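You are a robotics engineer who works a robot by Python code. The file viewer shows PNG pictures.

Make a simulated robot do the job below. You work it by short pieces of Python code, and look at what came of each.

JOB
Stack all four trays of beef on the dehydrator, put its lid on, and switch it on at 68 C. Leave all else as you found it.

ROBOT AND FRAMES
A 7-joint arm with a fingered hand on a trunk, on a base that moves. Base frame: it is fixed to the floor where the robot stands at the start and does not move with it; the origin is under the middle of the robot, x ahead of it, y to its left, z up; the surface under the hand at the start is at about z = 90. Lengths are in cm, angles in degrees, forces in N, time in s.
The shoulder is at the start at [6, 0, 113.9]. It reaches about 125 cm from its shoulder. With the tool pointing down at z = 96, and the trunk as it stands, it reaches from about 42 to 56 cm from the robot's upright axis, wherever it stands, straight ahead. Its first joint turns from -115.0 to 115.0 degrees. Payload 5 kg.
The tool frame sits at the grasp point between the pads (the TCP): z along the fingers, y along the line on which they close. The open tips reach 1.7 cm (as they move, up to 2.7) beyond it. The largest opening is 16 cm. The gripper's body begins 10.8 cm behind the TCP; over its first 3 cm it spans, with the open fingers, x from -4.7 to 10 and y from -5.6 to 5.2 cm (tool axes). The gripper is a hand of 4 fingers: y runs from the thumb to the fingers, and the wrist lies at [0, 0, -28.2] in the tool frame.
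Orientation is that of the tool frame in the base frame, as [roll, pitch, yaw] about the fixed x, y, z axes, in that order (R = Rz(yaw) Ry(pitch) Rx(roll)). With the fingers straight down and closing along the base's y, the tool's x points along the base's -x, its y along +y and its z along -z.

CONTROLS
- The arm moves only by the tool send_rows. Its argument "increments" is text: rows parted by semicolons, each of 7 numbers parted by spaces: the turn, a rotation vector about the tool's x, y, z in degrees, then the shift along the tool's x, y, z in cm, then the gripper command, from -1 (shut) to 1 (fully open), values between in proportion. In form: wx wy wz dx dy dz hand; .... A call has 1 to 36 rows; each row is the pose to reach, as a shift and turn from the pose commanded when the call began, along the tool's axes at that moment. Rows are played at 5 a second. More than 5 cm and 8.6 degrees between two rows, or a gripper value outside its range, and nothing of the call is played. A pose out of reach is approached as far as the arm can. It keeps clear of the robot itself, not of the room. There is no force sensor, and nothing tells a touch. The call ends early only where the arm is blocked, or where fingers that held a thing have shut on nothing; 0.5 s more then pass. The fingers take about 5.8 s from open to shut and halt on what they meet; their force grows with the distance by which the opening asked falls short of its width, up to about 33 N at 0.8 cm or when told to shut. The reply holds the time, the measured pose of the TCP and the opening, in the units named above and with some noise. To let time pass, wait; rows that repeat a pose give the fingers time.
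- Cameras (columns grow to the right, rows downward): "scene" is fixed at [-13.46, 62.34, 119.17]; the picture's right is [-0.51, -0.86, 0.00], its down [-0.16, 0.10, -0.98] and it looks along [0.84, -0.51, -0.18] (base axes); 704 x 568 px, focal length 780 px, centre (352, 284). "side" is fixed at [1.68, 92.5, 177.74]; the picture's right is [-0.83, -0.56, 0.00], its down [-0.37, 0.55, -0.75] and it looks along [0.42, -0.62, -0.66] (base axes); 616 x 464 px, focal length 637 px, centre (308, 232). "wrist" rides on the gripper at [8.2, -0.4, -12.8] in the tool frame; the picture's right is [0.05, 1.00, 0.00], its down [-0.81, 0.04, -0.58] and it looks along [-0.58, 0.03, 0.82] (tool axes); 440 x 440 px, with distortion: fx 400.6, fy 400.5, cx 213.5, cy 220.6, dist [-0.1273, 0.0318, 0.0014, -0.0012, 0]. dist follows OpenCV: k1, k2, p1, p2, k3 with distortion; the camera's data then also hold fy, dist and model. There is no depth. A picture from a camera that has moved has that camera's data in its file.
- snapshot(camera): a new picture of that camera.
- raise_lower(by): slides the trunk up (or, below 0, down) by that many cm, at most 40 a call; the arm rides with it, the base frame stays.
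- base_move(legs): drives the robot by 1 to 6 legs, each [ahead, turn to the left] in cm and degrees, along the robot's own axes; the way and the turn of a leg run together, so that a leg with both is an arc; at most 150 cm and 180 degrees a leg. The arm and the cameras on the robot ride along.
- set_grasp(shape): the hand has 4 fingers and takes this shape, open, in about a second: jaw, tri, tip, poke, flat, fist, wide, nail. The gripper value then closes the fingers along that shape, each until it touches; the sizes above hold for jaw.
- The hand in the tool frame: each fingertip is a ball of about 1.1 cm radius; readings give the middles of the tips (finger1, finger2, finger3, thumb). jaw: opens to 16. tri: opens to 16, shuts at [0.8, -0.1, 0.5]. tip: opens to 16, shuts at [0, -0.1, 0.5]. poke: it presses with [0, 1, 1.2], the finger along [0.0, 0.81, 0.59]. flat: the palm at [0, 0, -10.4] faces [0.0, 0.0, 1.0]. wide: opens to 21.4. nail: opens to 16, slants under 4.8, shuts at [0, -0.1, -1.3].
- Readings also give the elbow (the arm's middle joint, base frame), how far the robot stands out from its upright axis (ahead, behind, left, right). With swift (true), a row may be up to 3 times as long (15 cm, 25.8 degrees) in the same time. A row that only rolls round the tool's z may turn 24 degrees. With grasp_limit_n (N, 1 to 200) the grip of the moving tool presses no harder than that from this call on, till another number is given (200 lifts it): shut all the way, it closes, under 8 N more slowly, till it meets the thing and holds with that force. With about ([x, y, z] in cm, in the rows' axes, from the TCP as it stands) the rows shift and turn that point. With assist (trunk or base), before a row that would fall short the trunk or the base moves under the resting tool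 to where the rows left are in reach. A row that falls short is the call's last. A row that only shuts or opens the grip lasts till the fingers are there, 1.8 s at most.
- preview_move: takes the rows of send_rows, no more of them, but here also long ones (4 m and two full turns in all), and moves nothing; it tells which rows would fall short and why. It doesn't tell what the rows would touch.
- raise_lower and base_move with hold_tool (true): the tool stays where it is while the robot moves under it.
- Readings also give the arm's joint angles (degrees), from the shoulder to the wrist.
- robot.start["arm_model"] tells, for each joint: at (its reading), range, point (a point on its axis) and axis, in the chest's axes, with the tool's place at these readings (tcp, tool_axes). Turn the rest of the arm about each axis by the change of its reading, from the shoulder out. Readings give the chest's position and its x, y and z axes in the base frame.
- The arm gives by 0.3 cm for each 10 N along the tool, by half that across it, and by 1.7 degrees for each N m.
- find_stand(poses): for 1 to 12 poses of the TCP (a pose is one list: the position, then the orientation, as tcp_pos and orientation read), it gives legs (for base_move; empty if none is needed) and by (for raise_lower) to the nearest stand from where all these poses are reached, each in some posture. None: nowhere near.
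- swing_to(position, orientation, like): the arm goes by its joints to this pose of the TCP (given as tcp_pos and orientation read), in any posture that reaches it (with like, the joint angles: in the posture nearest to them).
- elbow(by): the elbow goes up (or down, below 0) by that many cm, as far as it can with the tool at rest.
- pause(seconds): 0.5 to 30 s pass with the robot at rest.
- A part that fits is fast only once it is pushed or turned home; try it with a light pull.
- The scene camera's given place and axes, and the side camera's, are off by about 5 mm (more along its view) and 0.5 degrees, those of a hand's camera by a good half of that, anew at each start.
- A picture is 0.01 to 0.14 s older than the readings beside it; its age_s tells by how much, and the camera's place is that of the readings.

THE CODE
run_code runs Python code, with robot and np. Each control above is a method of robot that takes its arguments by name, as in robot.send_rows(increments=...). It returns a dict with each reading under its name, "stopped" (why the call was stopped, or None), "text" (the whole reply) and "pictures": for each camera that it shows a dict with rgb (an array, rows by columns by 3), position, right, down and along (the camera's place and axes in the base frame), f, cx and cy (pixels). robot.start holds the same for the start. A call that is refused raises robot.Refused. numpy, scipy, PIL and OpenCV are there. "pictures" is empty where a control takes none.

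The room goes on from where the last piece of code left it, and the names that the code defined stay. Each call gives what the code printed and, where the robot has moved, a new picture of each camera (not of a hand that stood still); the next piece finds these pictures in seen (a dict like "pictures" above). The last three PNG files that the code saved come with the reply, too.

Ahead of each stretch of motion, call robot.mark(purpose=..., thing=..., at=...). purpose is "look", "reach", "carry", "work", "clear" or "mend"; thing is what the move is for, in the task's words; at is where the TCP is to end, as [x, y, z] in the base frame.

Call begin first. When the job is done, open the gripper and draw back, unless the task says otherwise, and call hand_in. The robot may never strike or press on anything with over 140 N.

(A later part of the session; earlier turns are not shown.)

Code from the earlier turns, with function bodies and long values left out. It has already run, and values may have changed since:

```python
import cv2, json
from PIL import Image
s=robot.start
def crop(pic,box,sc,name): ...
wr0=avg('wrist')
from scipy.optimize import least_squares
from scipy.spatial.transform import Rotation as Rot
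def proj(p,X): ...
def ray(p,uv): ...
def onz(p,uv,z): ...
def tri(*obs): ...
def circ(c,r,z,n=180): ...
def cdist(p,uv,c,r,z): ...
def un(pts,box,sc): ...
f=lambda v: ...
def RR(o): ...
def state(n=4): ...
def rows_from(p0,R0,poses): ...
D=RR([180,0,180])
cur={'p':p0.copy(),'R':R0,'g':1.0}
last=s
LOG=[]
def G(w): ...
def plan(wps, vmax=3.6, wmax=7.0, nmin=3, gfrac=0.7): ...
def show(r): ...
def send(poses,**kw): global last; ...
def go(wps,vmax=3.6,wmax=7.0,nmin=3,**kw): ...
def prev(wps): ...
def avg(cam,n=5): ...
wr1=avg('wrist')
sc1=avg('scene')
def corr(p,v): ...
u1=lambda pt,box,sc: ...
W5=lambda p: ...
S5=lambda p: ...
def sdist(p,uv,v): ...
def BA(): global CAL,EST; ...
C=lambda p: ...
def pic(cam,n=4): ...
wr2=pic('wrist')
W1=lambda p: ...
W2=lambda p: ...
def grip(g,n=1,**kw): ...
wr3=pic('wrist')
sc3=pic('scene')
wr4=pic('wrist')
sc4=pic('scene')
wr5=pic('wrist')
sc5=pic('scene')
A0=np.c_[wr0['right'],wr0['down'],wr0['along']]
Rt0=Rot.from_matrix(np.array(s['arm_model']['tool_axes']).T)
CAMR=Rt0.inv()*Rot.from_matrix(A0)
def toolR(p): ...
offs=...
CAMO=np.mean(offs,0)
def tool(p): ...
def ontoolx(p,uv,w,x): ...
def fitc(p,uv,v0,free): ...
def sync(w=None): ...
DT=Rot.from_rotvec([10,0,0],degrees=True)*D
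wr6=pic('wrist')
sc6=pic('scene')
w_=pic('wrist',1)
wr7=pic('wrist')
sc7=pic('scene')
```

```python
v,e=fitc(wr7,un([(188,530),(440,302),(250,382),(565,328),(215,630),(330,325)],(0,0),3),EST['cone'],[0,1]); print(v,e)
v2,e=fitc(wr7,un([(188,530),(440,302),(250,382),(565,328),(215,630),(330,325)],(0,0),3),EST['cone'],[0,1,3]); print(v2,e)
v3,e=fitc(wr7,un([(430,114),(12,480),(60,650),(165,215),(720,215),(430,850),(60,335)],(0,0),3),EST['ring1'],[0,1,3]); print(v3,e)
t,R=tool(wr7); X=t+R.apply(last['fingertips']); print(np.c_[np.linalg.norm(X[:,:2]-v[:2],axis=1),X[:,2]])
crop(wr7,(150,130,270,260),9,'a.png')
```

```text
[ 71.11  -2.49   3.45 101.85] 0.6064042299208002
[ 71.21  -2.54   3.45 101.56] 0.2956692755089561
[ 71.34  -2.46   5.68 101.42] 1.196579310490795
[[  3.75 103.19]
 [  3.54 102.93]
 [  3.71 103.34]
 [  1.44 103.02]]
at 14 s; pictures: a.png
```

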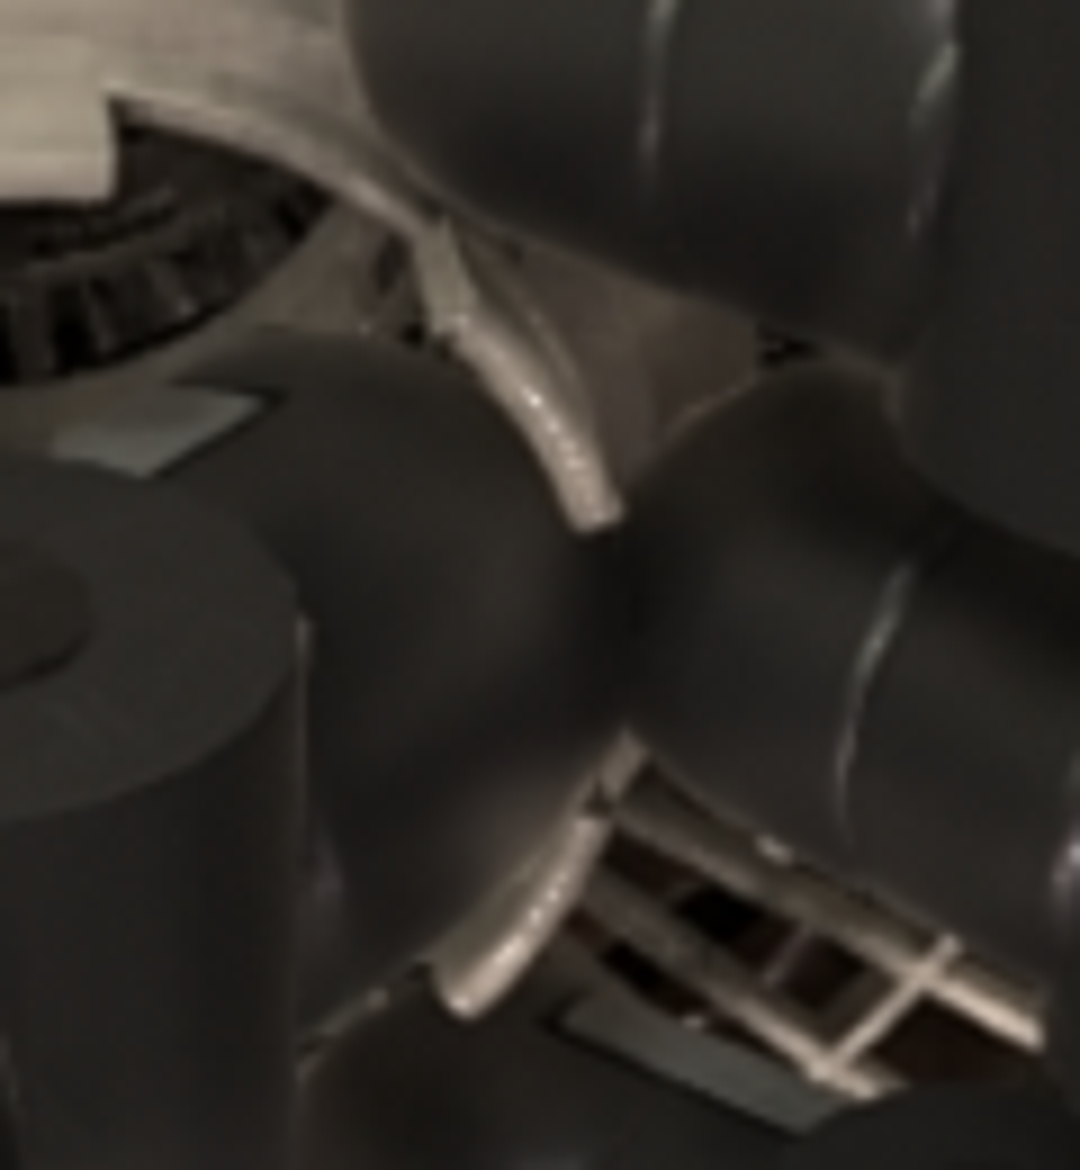

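```python
robot.mark(purpose='carry',thing='first tray of beef',at=[65.4,41.7,103])
r=go([(cur['p']+[0,0,2.5],DT,-1)],vmax=0.8)
wr8=pic('wrist'); sc8=pic('scene'); sd8=pic('side')
crop(wr8,(0,0,440,440),3,'a.png'); crop(sc8,(300,190,590,380),5,'b.png'); print(tool(wr8)[0],tool(wr8)[1].as_euler('xyz',degrees=True))
```

```text
t 15.8 pos [71.02, -0.26, 105.79] ori [170.0, 0.3, 179.9] w 0.0 stopped None
 tips [[3.03, 0.03, 0.25], [-0.01, 1.24, 0.7], [-3.01, -0.08, 0.2], [-0.01, -0.81, 0.23]] 
 q [18.3, 26.3, 17.9, 100.8, 2.6, 54.1, -93.6] elbow [30.8, -6.88, 156.76] chest [0.0, 0.01, 114.09]
 err [ 0.05 -0.01  0.04] [-0.  -0.3 -0.1]
[ 71.02  -0.33 105.7 ] [170.12   0.3  179.85]
at 16 s; pictures: scene, wrist, side, a.png, b.png
```

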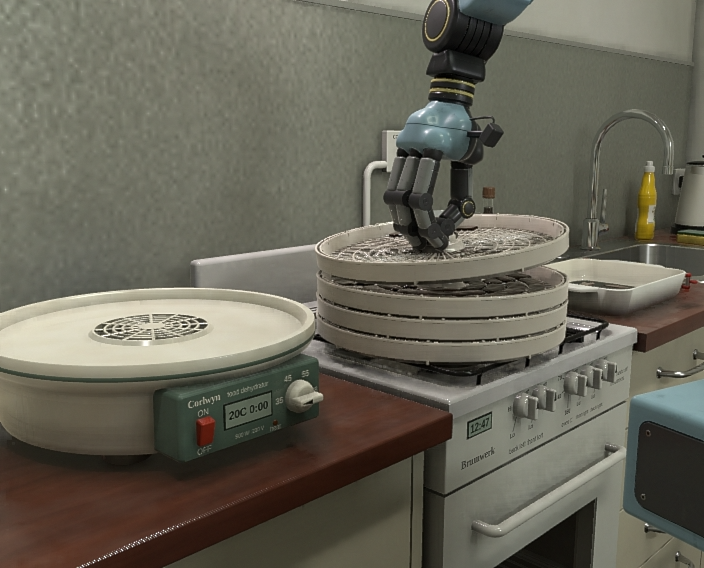

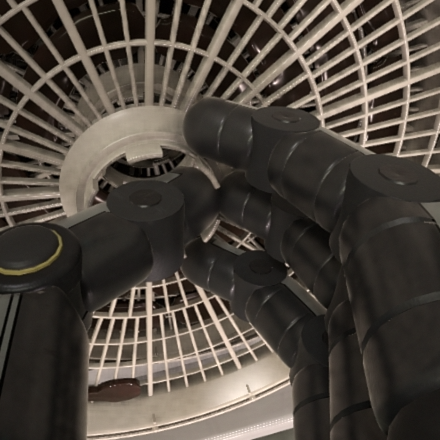

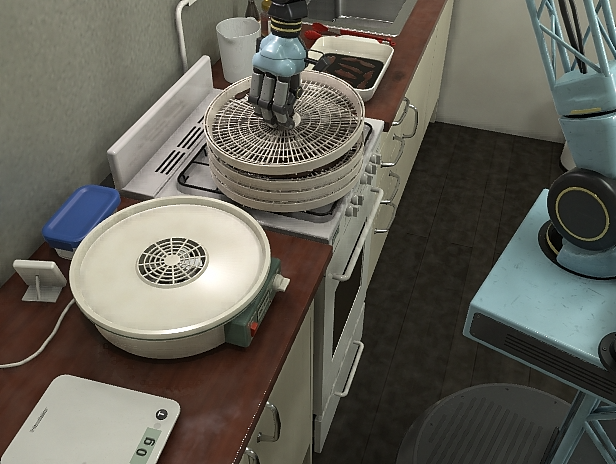

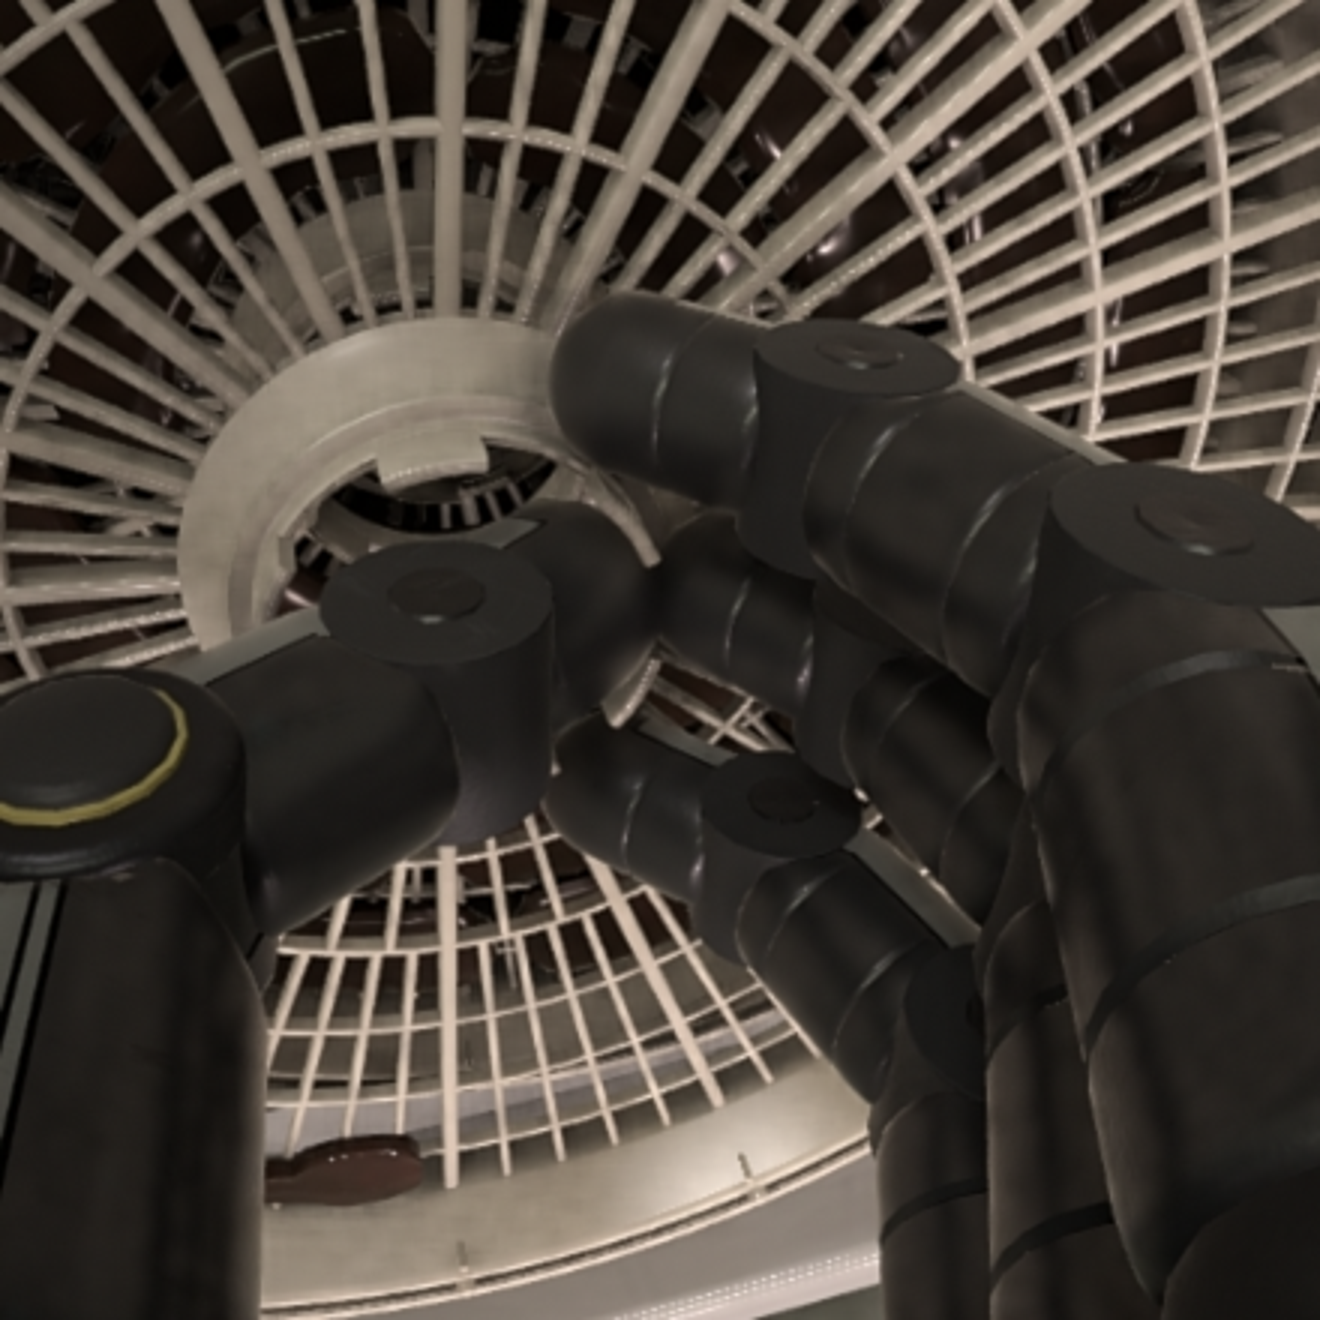

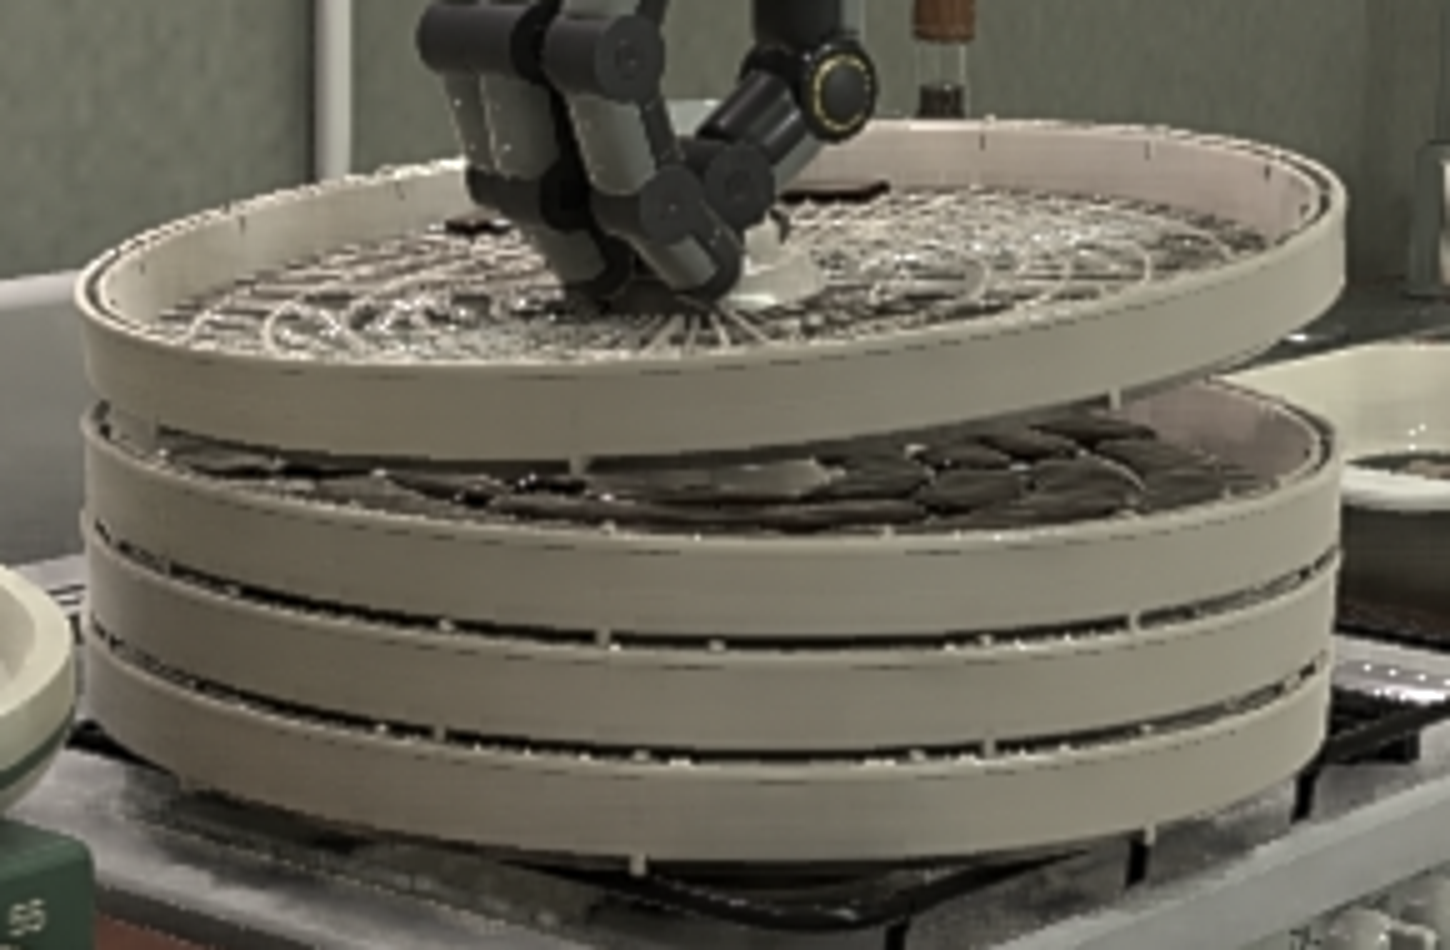

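```python
def circ3(v,rad,n=721):
    t=np.linspace(0,2*np.pi,n); return np.array(v[:3])+Rot.from_rotvec([v[3],v[4],0],degrees=True).apply(np.c_[rad*np.cos(t),rad*np.sin(t),0*t])
def sd3(p,uv,X):
    q=proj(p,X); d=np.linalg.norm(uv[:,None]-q[None,:-1],axis=2); i=d.argmin(1); t=q[i+1]-q[i]; t/=np.linalg.norm(t,axis=1)[:,None]
    e=uv-q[i]; return e[:,0]*t[:,1]-e[:,1]*t[:,0]
def fitrim(obs,v0,rad=17.13):
    f=lambda v:np.concatenate([sd3(C(p),uv,circ3(v,rad)) for p,uv in obs])
    q=least_squares(f,v0); return q.x,q.fun.std()
print(fitrim([(sc8,un([(73,290),(1348,200),(400,365),(700,350),(1000,305),(1200,260),(1000,117),(300,183),(1200,130),(180,350)],(300,190),5)),(wr8,un([(270,1316),(470,1293),(700,1232),(868,1152)],(0,0),3))],[71,-2,106,-6,0]))
crop(sd8,(190,55,390,230),6,'a.png')
```

```text
(array([ 70.42,  -1.81, 106.32,  -6.48,   1.69]), np.float64(0.9455784252751982))
at 16 s; pictures: a.png
```

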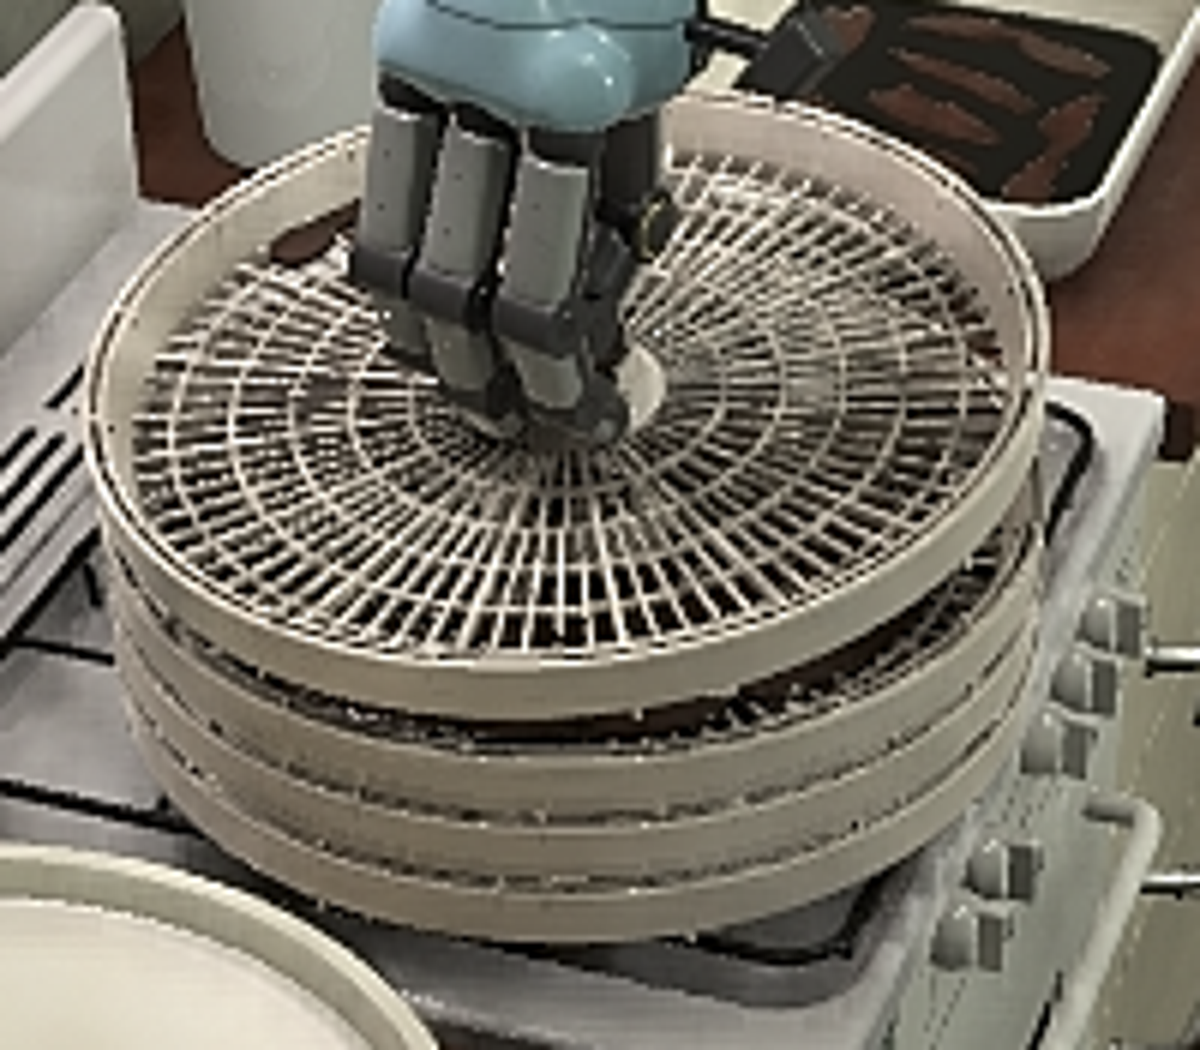

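```python
from scipy.ndimage import map_coordinates, gaussian_filter
from scipy.optimize import minimize
hubc=np.array([71.03,-2.78])
g1=wr1['rgb'].astype(float).mean(2); rr=np.arange(4,16.5,0.02); prof=[]
for x in rr:
    q=proj(C(wr1),circ(hubc,x,101.65,720)); ok=(q>2).all(1)&(q<437).all(1); prof.append(map_coordinates(g1,q[ok].T[::-1],order=1).mean())
from scipy.signal import find_peaks
pk=find_peaks(gaussian_filter(np.array(prof),2),prominence=12)[0]; RINGS=rr[pk]; print(RINGS)
def ringfit(w,v0,level=False,draw=None):
    c=C(w); g=w['rgb'].astype(float).mean(2); v=np.array(v0,float); fr=[0,1,2] if level else [0,1,2,3,4]
    for sg in(5,2.5,1.2):
        h=gaussian_filter(g,sg)-gaussian_filter(g,sg*2.2)
        X=np.vstack([circ3(v,x,400) for x in RINGS[:5]]); q=proj(c,X); Y=X-c['position']; ok=(q>8).all(1)&(q<431).all(1)&((Y@c['along'])/np.linalg.norm(Y,axis=1)>0.72)
        def f(x):
            u=v.copy(); u[fr]=x*np.array([1,1,1,4,4])[fr]; q=proj(c,np.vstack([circ3(u,x_,400) for x_ in RINGS[:5]])[ok]); return -map_coordinates(h,q.T[::-1],order=1,mode='nearest').mean()
        x0=v[fr]/np.array([1,1,1,4,4])[fr]
        o=minimize(f,x0,method='Nelder-Mead',options=dict(initial_simplex=np.vstack([x0,x0+np.eye(len(fr))*sg*0.05]),xatol=2e-3,fatol=1e-3,maxiter=900)); v[fr]=o.x*np.array([1,1,1,4,4])[fr]
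    if draw:
        im=cv2.resize(w['rgb'],None,fx=2.5,fy=2.5,interpolation=cv2.INTER_CUBIC); n=Rot.from_rotvec([v[3],v[4],0],degrees=True).apply([0,0,1])
        for x,dz in [(x,0) for x in RINGS[:5]]+[(17.13,1.83),(3.45,0.2)]:
            X=circ3(v,x,120)+n*dz; Y=X-c['position']
            for q in proj(c,X[(Y@c['along'])/np.linalg.norm(Y,axis=1)>0.72]): cv2.circle(im,tuple(int(round(k)) for k in (q+.5)*2.5-.5),2,(255,0,0),-1)
        Image.fromarray(im).save(draw)
    return v,-o.fun
for w in(wr1,wr2,wr3,wr6,wr7): print(ringfit(w,[71.05,-2.7,101.65,0,0]))
v8,_=ringfit(wr8,[71.1,-2.5,104.4,-6,1.5]); print(v8,_)
DT2=Rot.from_rotvec([6.5,-1.5,0],degrees=True)*DT
r=go([([70.97,0,108.3],DT2,-1)],vmax=1.0,wmax=2.5)
wr9=pic('wrist'); sc9=pic('scene'); sd9=pic('side')
def intool(w,v):
    t,R=tool(w); return R.inv().apply(v[:3]-t),R.inv().apply(Rot.from_rotvec([v[3],v[4],0],degrees=True).apply([0,0,1]))
def fromtool(t,R,h):
    n=R.apply(h[1]); return np.r_[t+R.apply(h[0]),np.degrees([-n[1],n[0]])]
h8=intool(wr8,v8); v9,_=ringfit(wr9,fromtool(*tool(wr9),h8),draw='a.png'); h9=intool(wr9,v9); print(v9,_,h8,h9)
crop(sc9,(300,170,590,380),5,'b.png')
```

```text
[ 5.66  7.8   9.92 12.08 14.26]
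(array([ 71.11,  -2.77, 101.57,  -0.04,  -0.13]), np.float64(28.02820111824578))
(array([ 71.12,  -2.79, 101.62,  -0.05,  -0.19]), np.float64(15.509174410206485))
(array([ 71.12,  -2.96, 101.6 ,  -0.05,  -0.22]), np.float64(14.052765869206414))
(array([ 71.08,  -3.  , 101.61,  -0.12,  -0.04]), np.float64(13.578688455067107))
(array([ 71.26,  -2.51, 101.5 ,  -0.02,  -0.1 ]), np.float64(12.614639524945641))
[ 71.16  -2.66 104.03  -6.24   0.88] 9.541078349442978
t 17.3 pos [70.99, 0.0, 108.41] ori [163.4, 1.6, 179.8] w 0.0 stopped None
 tips [[2.97, -0.04, 0.21], [-0.08, 1.28, 0.75], [-3.01, -0.08, 0.2], [-0.01, -0.81, 0.23]] 
 q [23.2, 25.2, 21.0, 100.4, 9.5, 55.8, -99.5] elbow [29.66, -8.47, 157.13] chest [0.0, -0.0, 114.09]
 err [0.02 0.   0.11] [ 0.1  -0.1  -0.11]
[ 71.14  -2.08 106.44  -0.51  -0.79] 9.217817542755826 (array([-0.15, -2.58,  1.25]), array([-0.02,  0.28, -0.96])) (array([-0.13, -2.62,  1.25]), array([-0.02,  0.29, -0.96]))
at 17 s; pictures: scene, wrist, side, a.png, b.png
```

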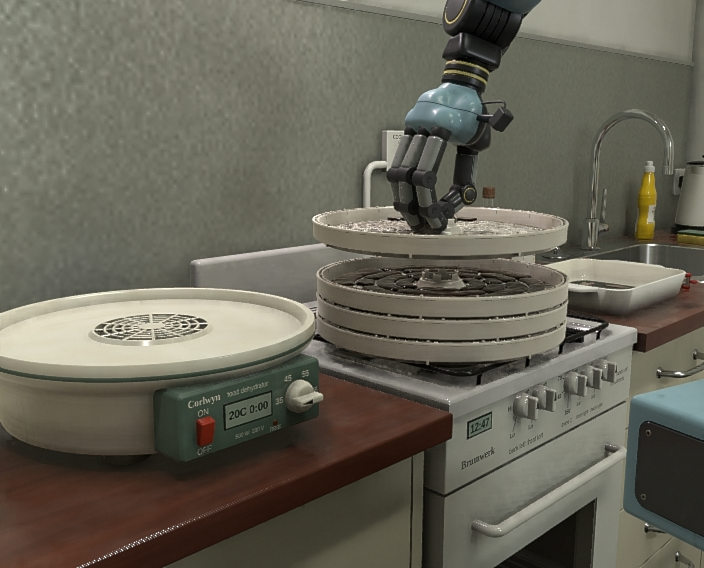

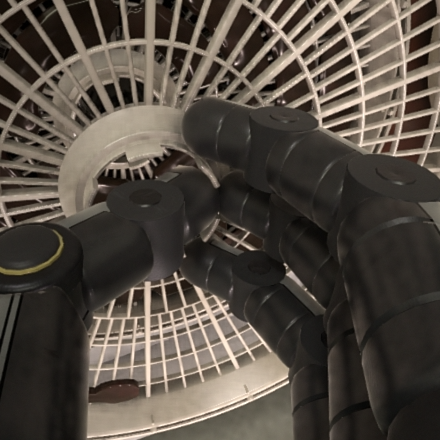

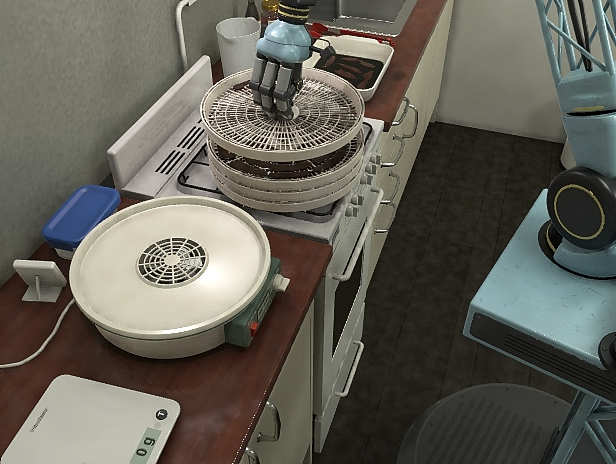

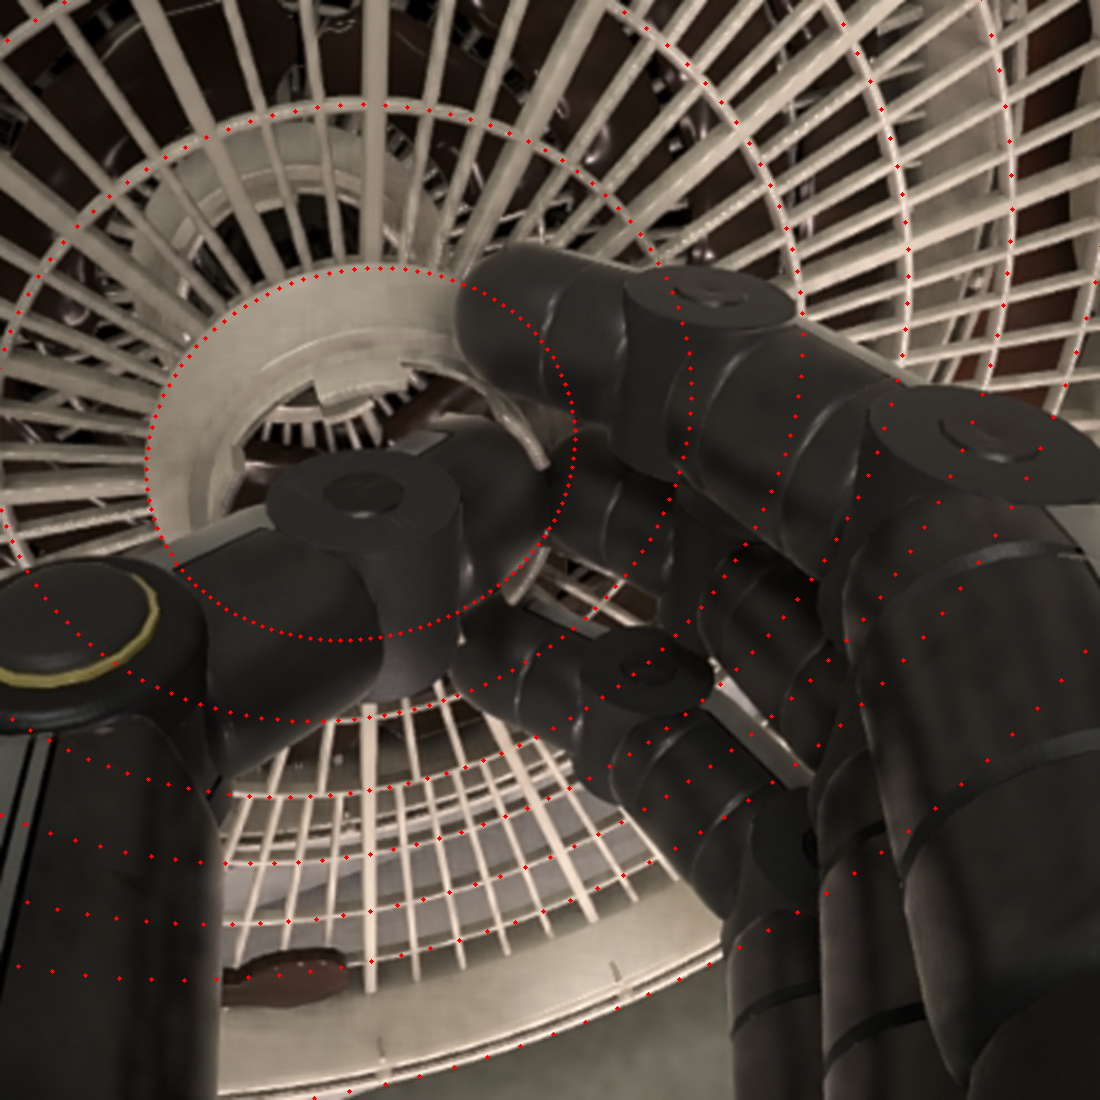

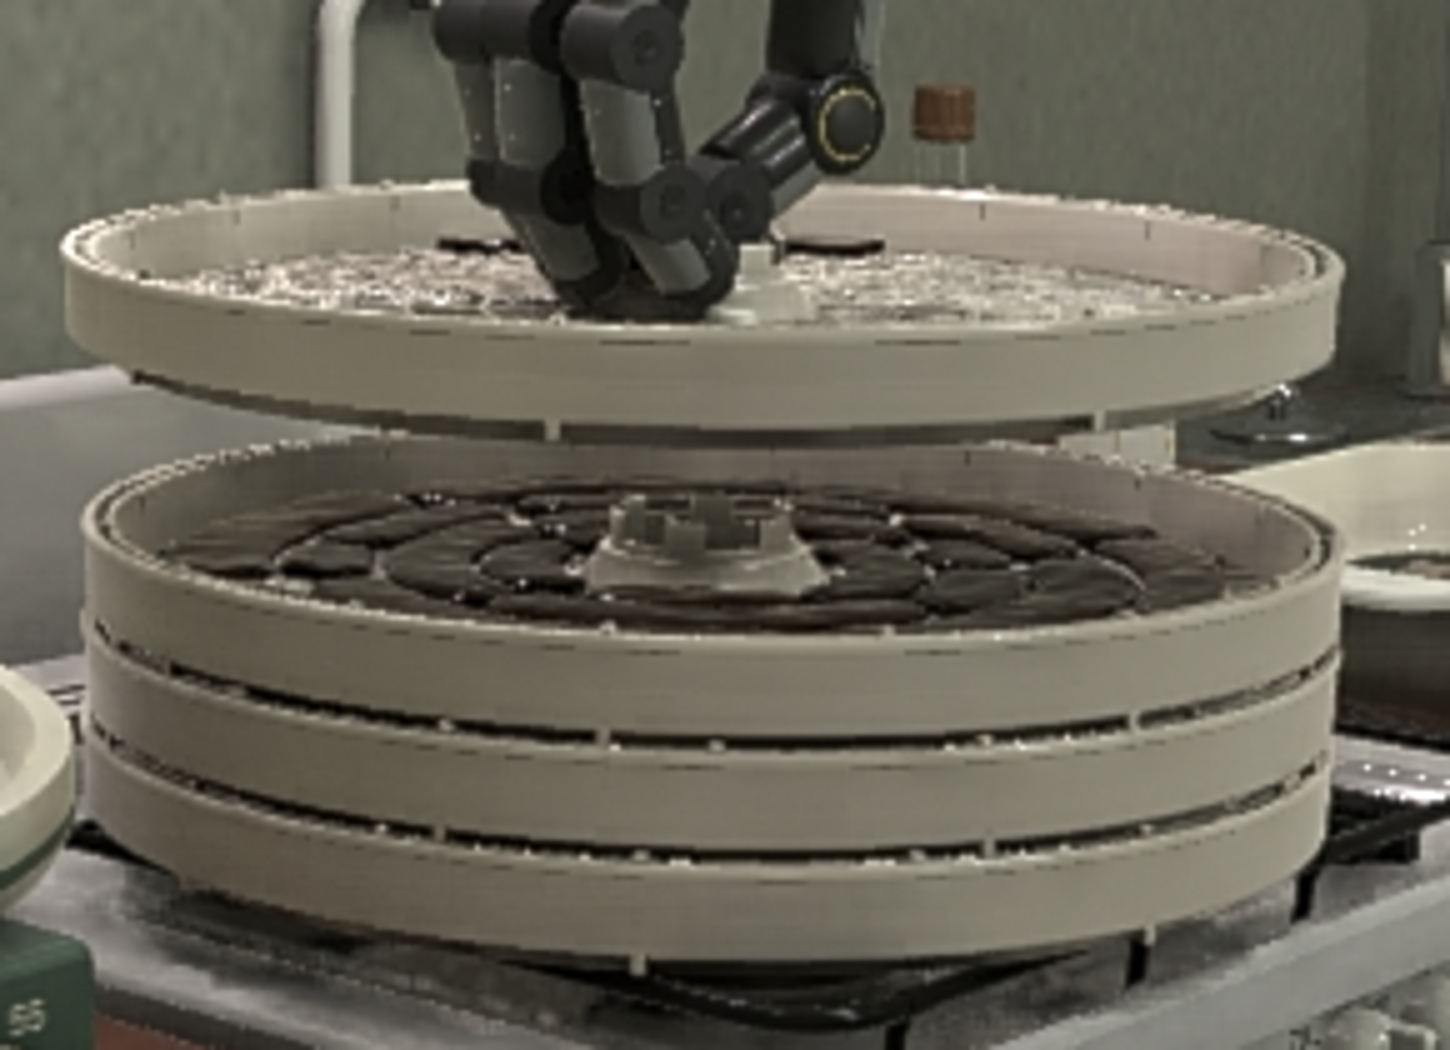

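```python
BC=np.array([65.45,39.45])
def place_pose(h,c,Rnow):
    # tool pose that puts the held tray level with its mesh centre at c
    n=Rnow.apply(h[1]); ax=np.cross(n,[0,0,1]); R=Rot.from_rotvec(ax/np.linalg.norm(ax)*np.arcsin(np.linalg.norm(ax)))*Rnow
    return np.array(c)-R.apply(h[0]),R
def hold(h,draw='a.png',n=3):
    w=pic('wrist',n); v,sc_=ringfit(w,fromtool(*tool(w),h),draw=draw); h2=intool(w,v); print('tray',v,round(sc_,1),'in tool',h2); return w,v,h2
p,R=place_pose(h9,[*BC,103.0],cur['R'])
robot.mark(purpose='carry',thing='first tray of beef',at=list(p-[0,0,1.7]))
r=go([(p+[0.6,-5,2.6],R,-1),(p,R,-1)],vmax=3.2)
wr10,v10,h10=hold(h9); sc10=pic('scene'); sd10=pic('side')
crop(sc10,(0,230,340,420),4,'b.png'); crop(sd10,(50,160,300,370),5,'c.png')
```

```text
t 21.1 pos [65.23, 41.56, 104.95] ori [162.9, 1.2, 179.7] w 0.0 stopped None
 tips [[2.97, -0.04, 0.21], [0.01, 1.1, 0.72], [-3.01, -0.28, 0.11], [-0.03, -0.88, 0.4]] 
 q [-11.6, 30.6, 24.4, 97.5, 2.4, 43.9, -59.7] elbow [33.98, 7.52, 154.82] chest [0.01, 0.03, 114.09]
 err [-0.06 -0.03 -0.01] [ 0.06 -0.33 -0.2 ]
tray [ 65.47  39.3  102.79  -0.02   1.04] 5.2 in tool (array([-0.09, -2.67,  1.34]), array([-0.04,  0.29, -0.96]))
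at 21 s; pictures: scene, wrist, side, a.png, b.png, c.png
```

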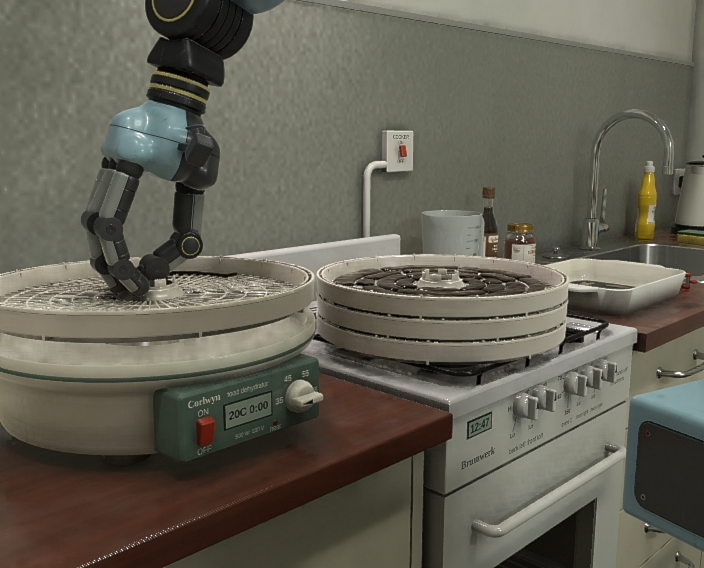

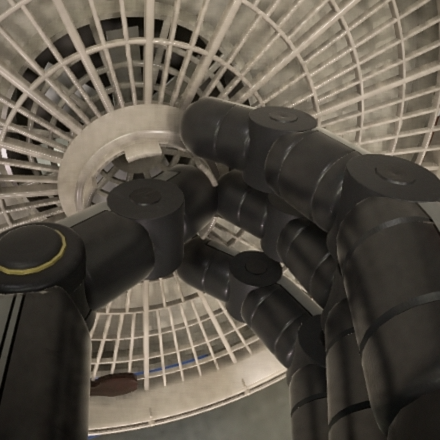

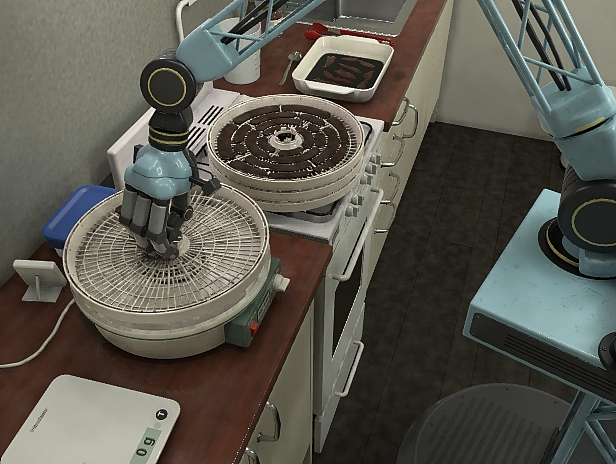

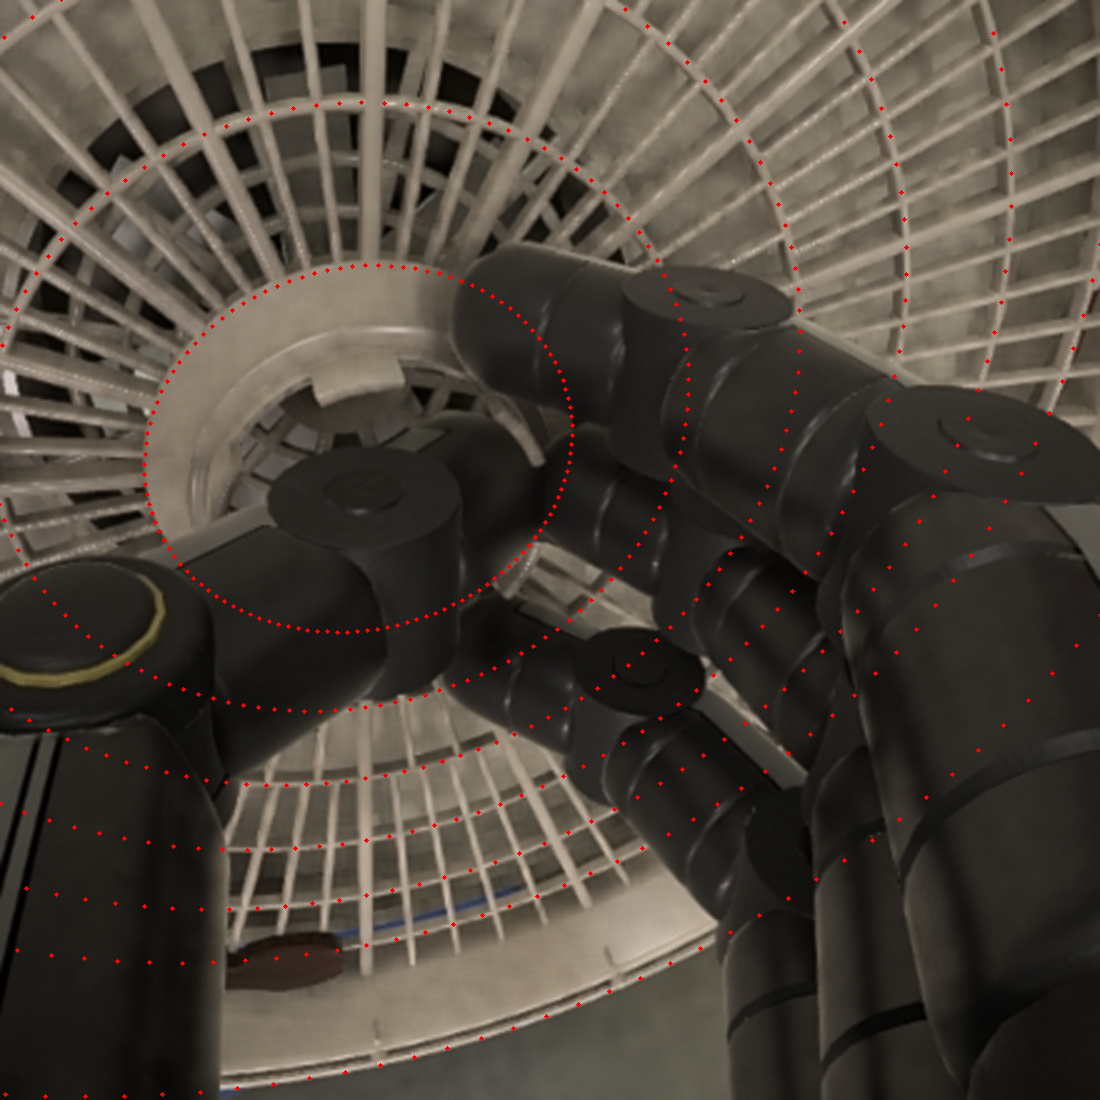

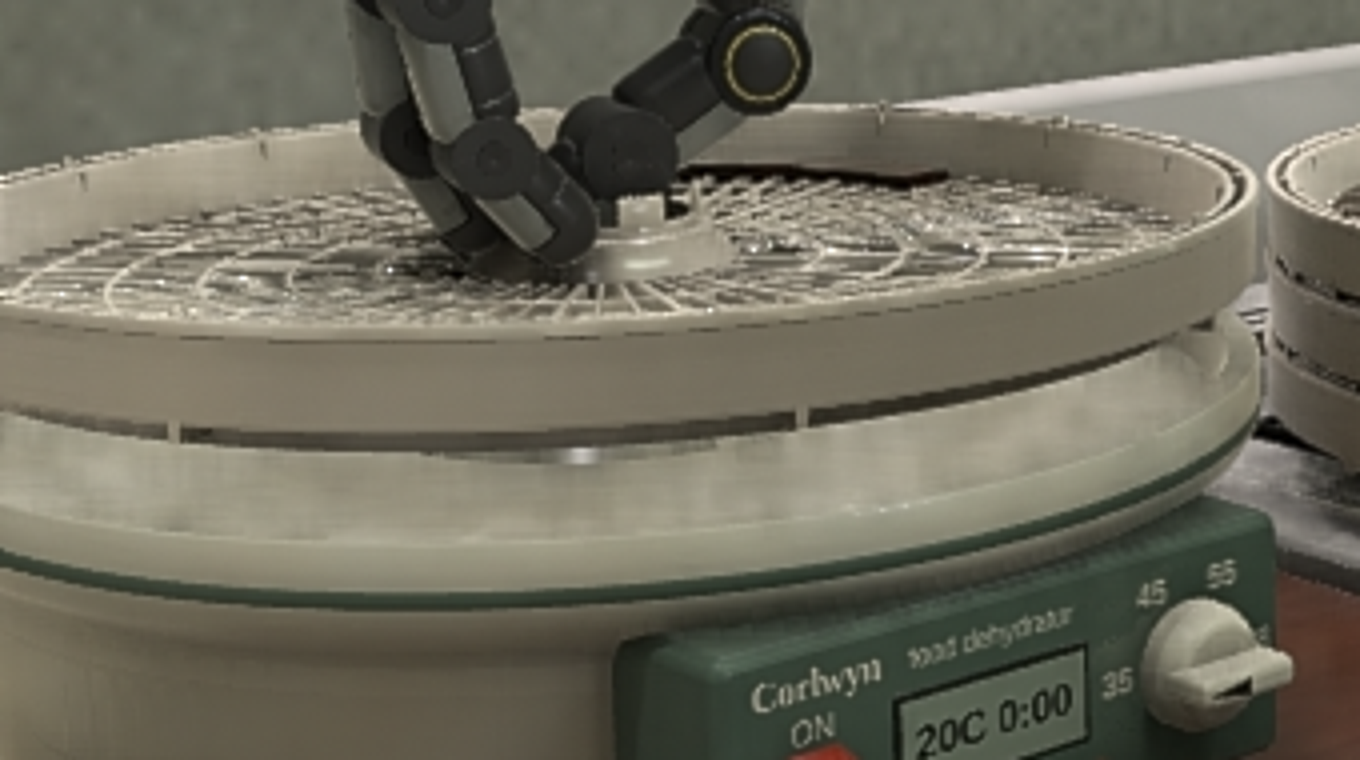

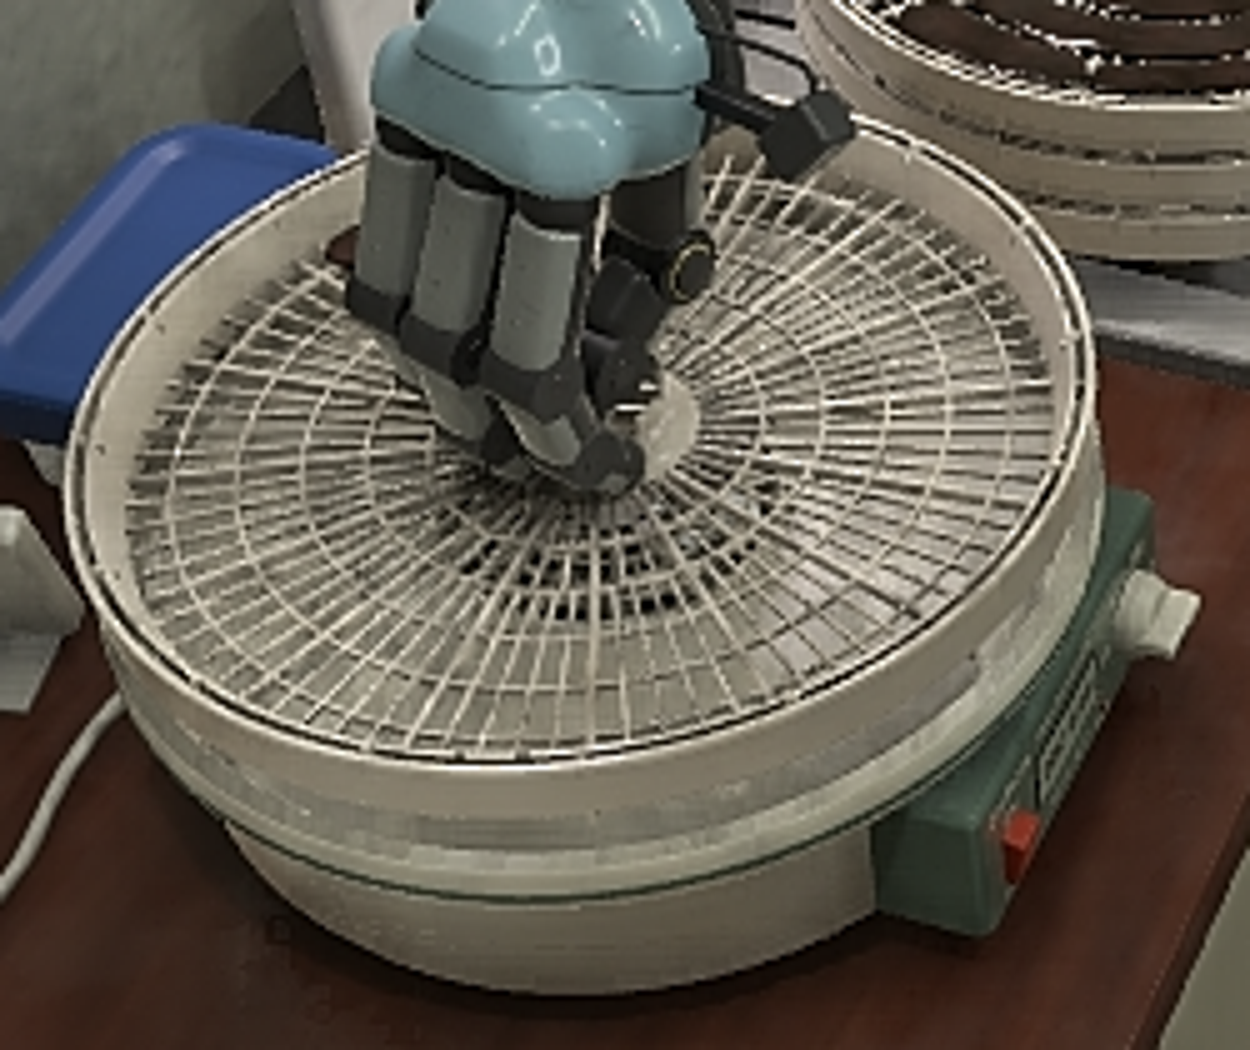

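```python
print(fitrim([(sc10,un([(1258,190),(400,328),(800,300),(1100,250),(0,305),(900,104),(200,135),(1100,122)],(0,230),4)),(sd10,un([(65,500),(1098,380),(520,770),(300,178),(900,132),(200,700),(900,660),(140,315),(1040,240)],(50,160),5))],[65,39,104.7,0,0]))
p,R=place_pose(h10,[*BC,101.15],cur['R'])
r=go([(p,R,-1)],vmax=0.9)
wr11,v11,h11=hold(h10); sc11=pic('scene'); sd11=pic('side')
crop(sc11,(0,230,340,420),4,'b.png'); crop(sd11,(195,85,375,225),7,'c.png')
```

```text
(array([ 65.34,  39.51, 104.91,  -0.01,   1.22]), np.float64(0.8479976786373042))
t 22.6 pos [65.31, 41.57, 103.27] ori [163.0, 2.4, 179.8] w 0.0 stopped None
 tips [[2.97, -0.04, 0.21], [0.01, 1.1, 0.72], [-3.01, -0.28, 0.11], [-0.03, -0.88, 0.4]] 
 q [-13.1, 31.0, 22.5, 99.0, 2.8, 41.0, -60.4] elbow [34.1, 8.18, 154.72] chest [-0.01, 0.02, 114.14]
 err [ 0.03 -0.04  0.05] [-0.08 -0.08 -0.11]
tray [ 65.48  39.4  101.16  -0.11   0.09] 6.1 in tool (array([-0.1 , -2.68,  1.35]), array([-0.04,  0.29, -0.95]))
at 23 s; pictures: scene, wrist, side, a.png, b.png, c.png
```

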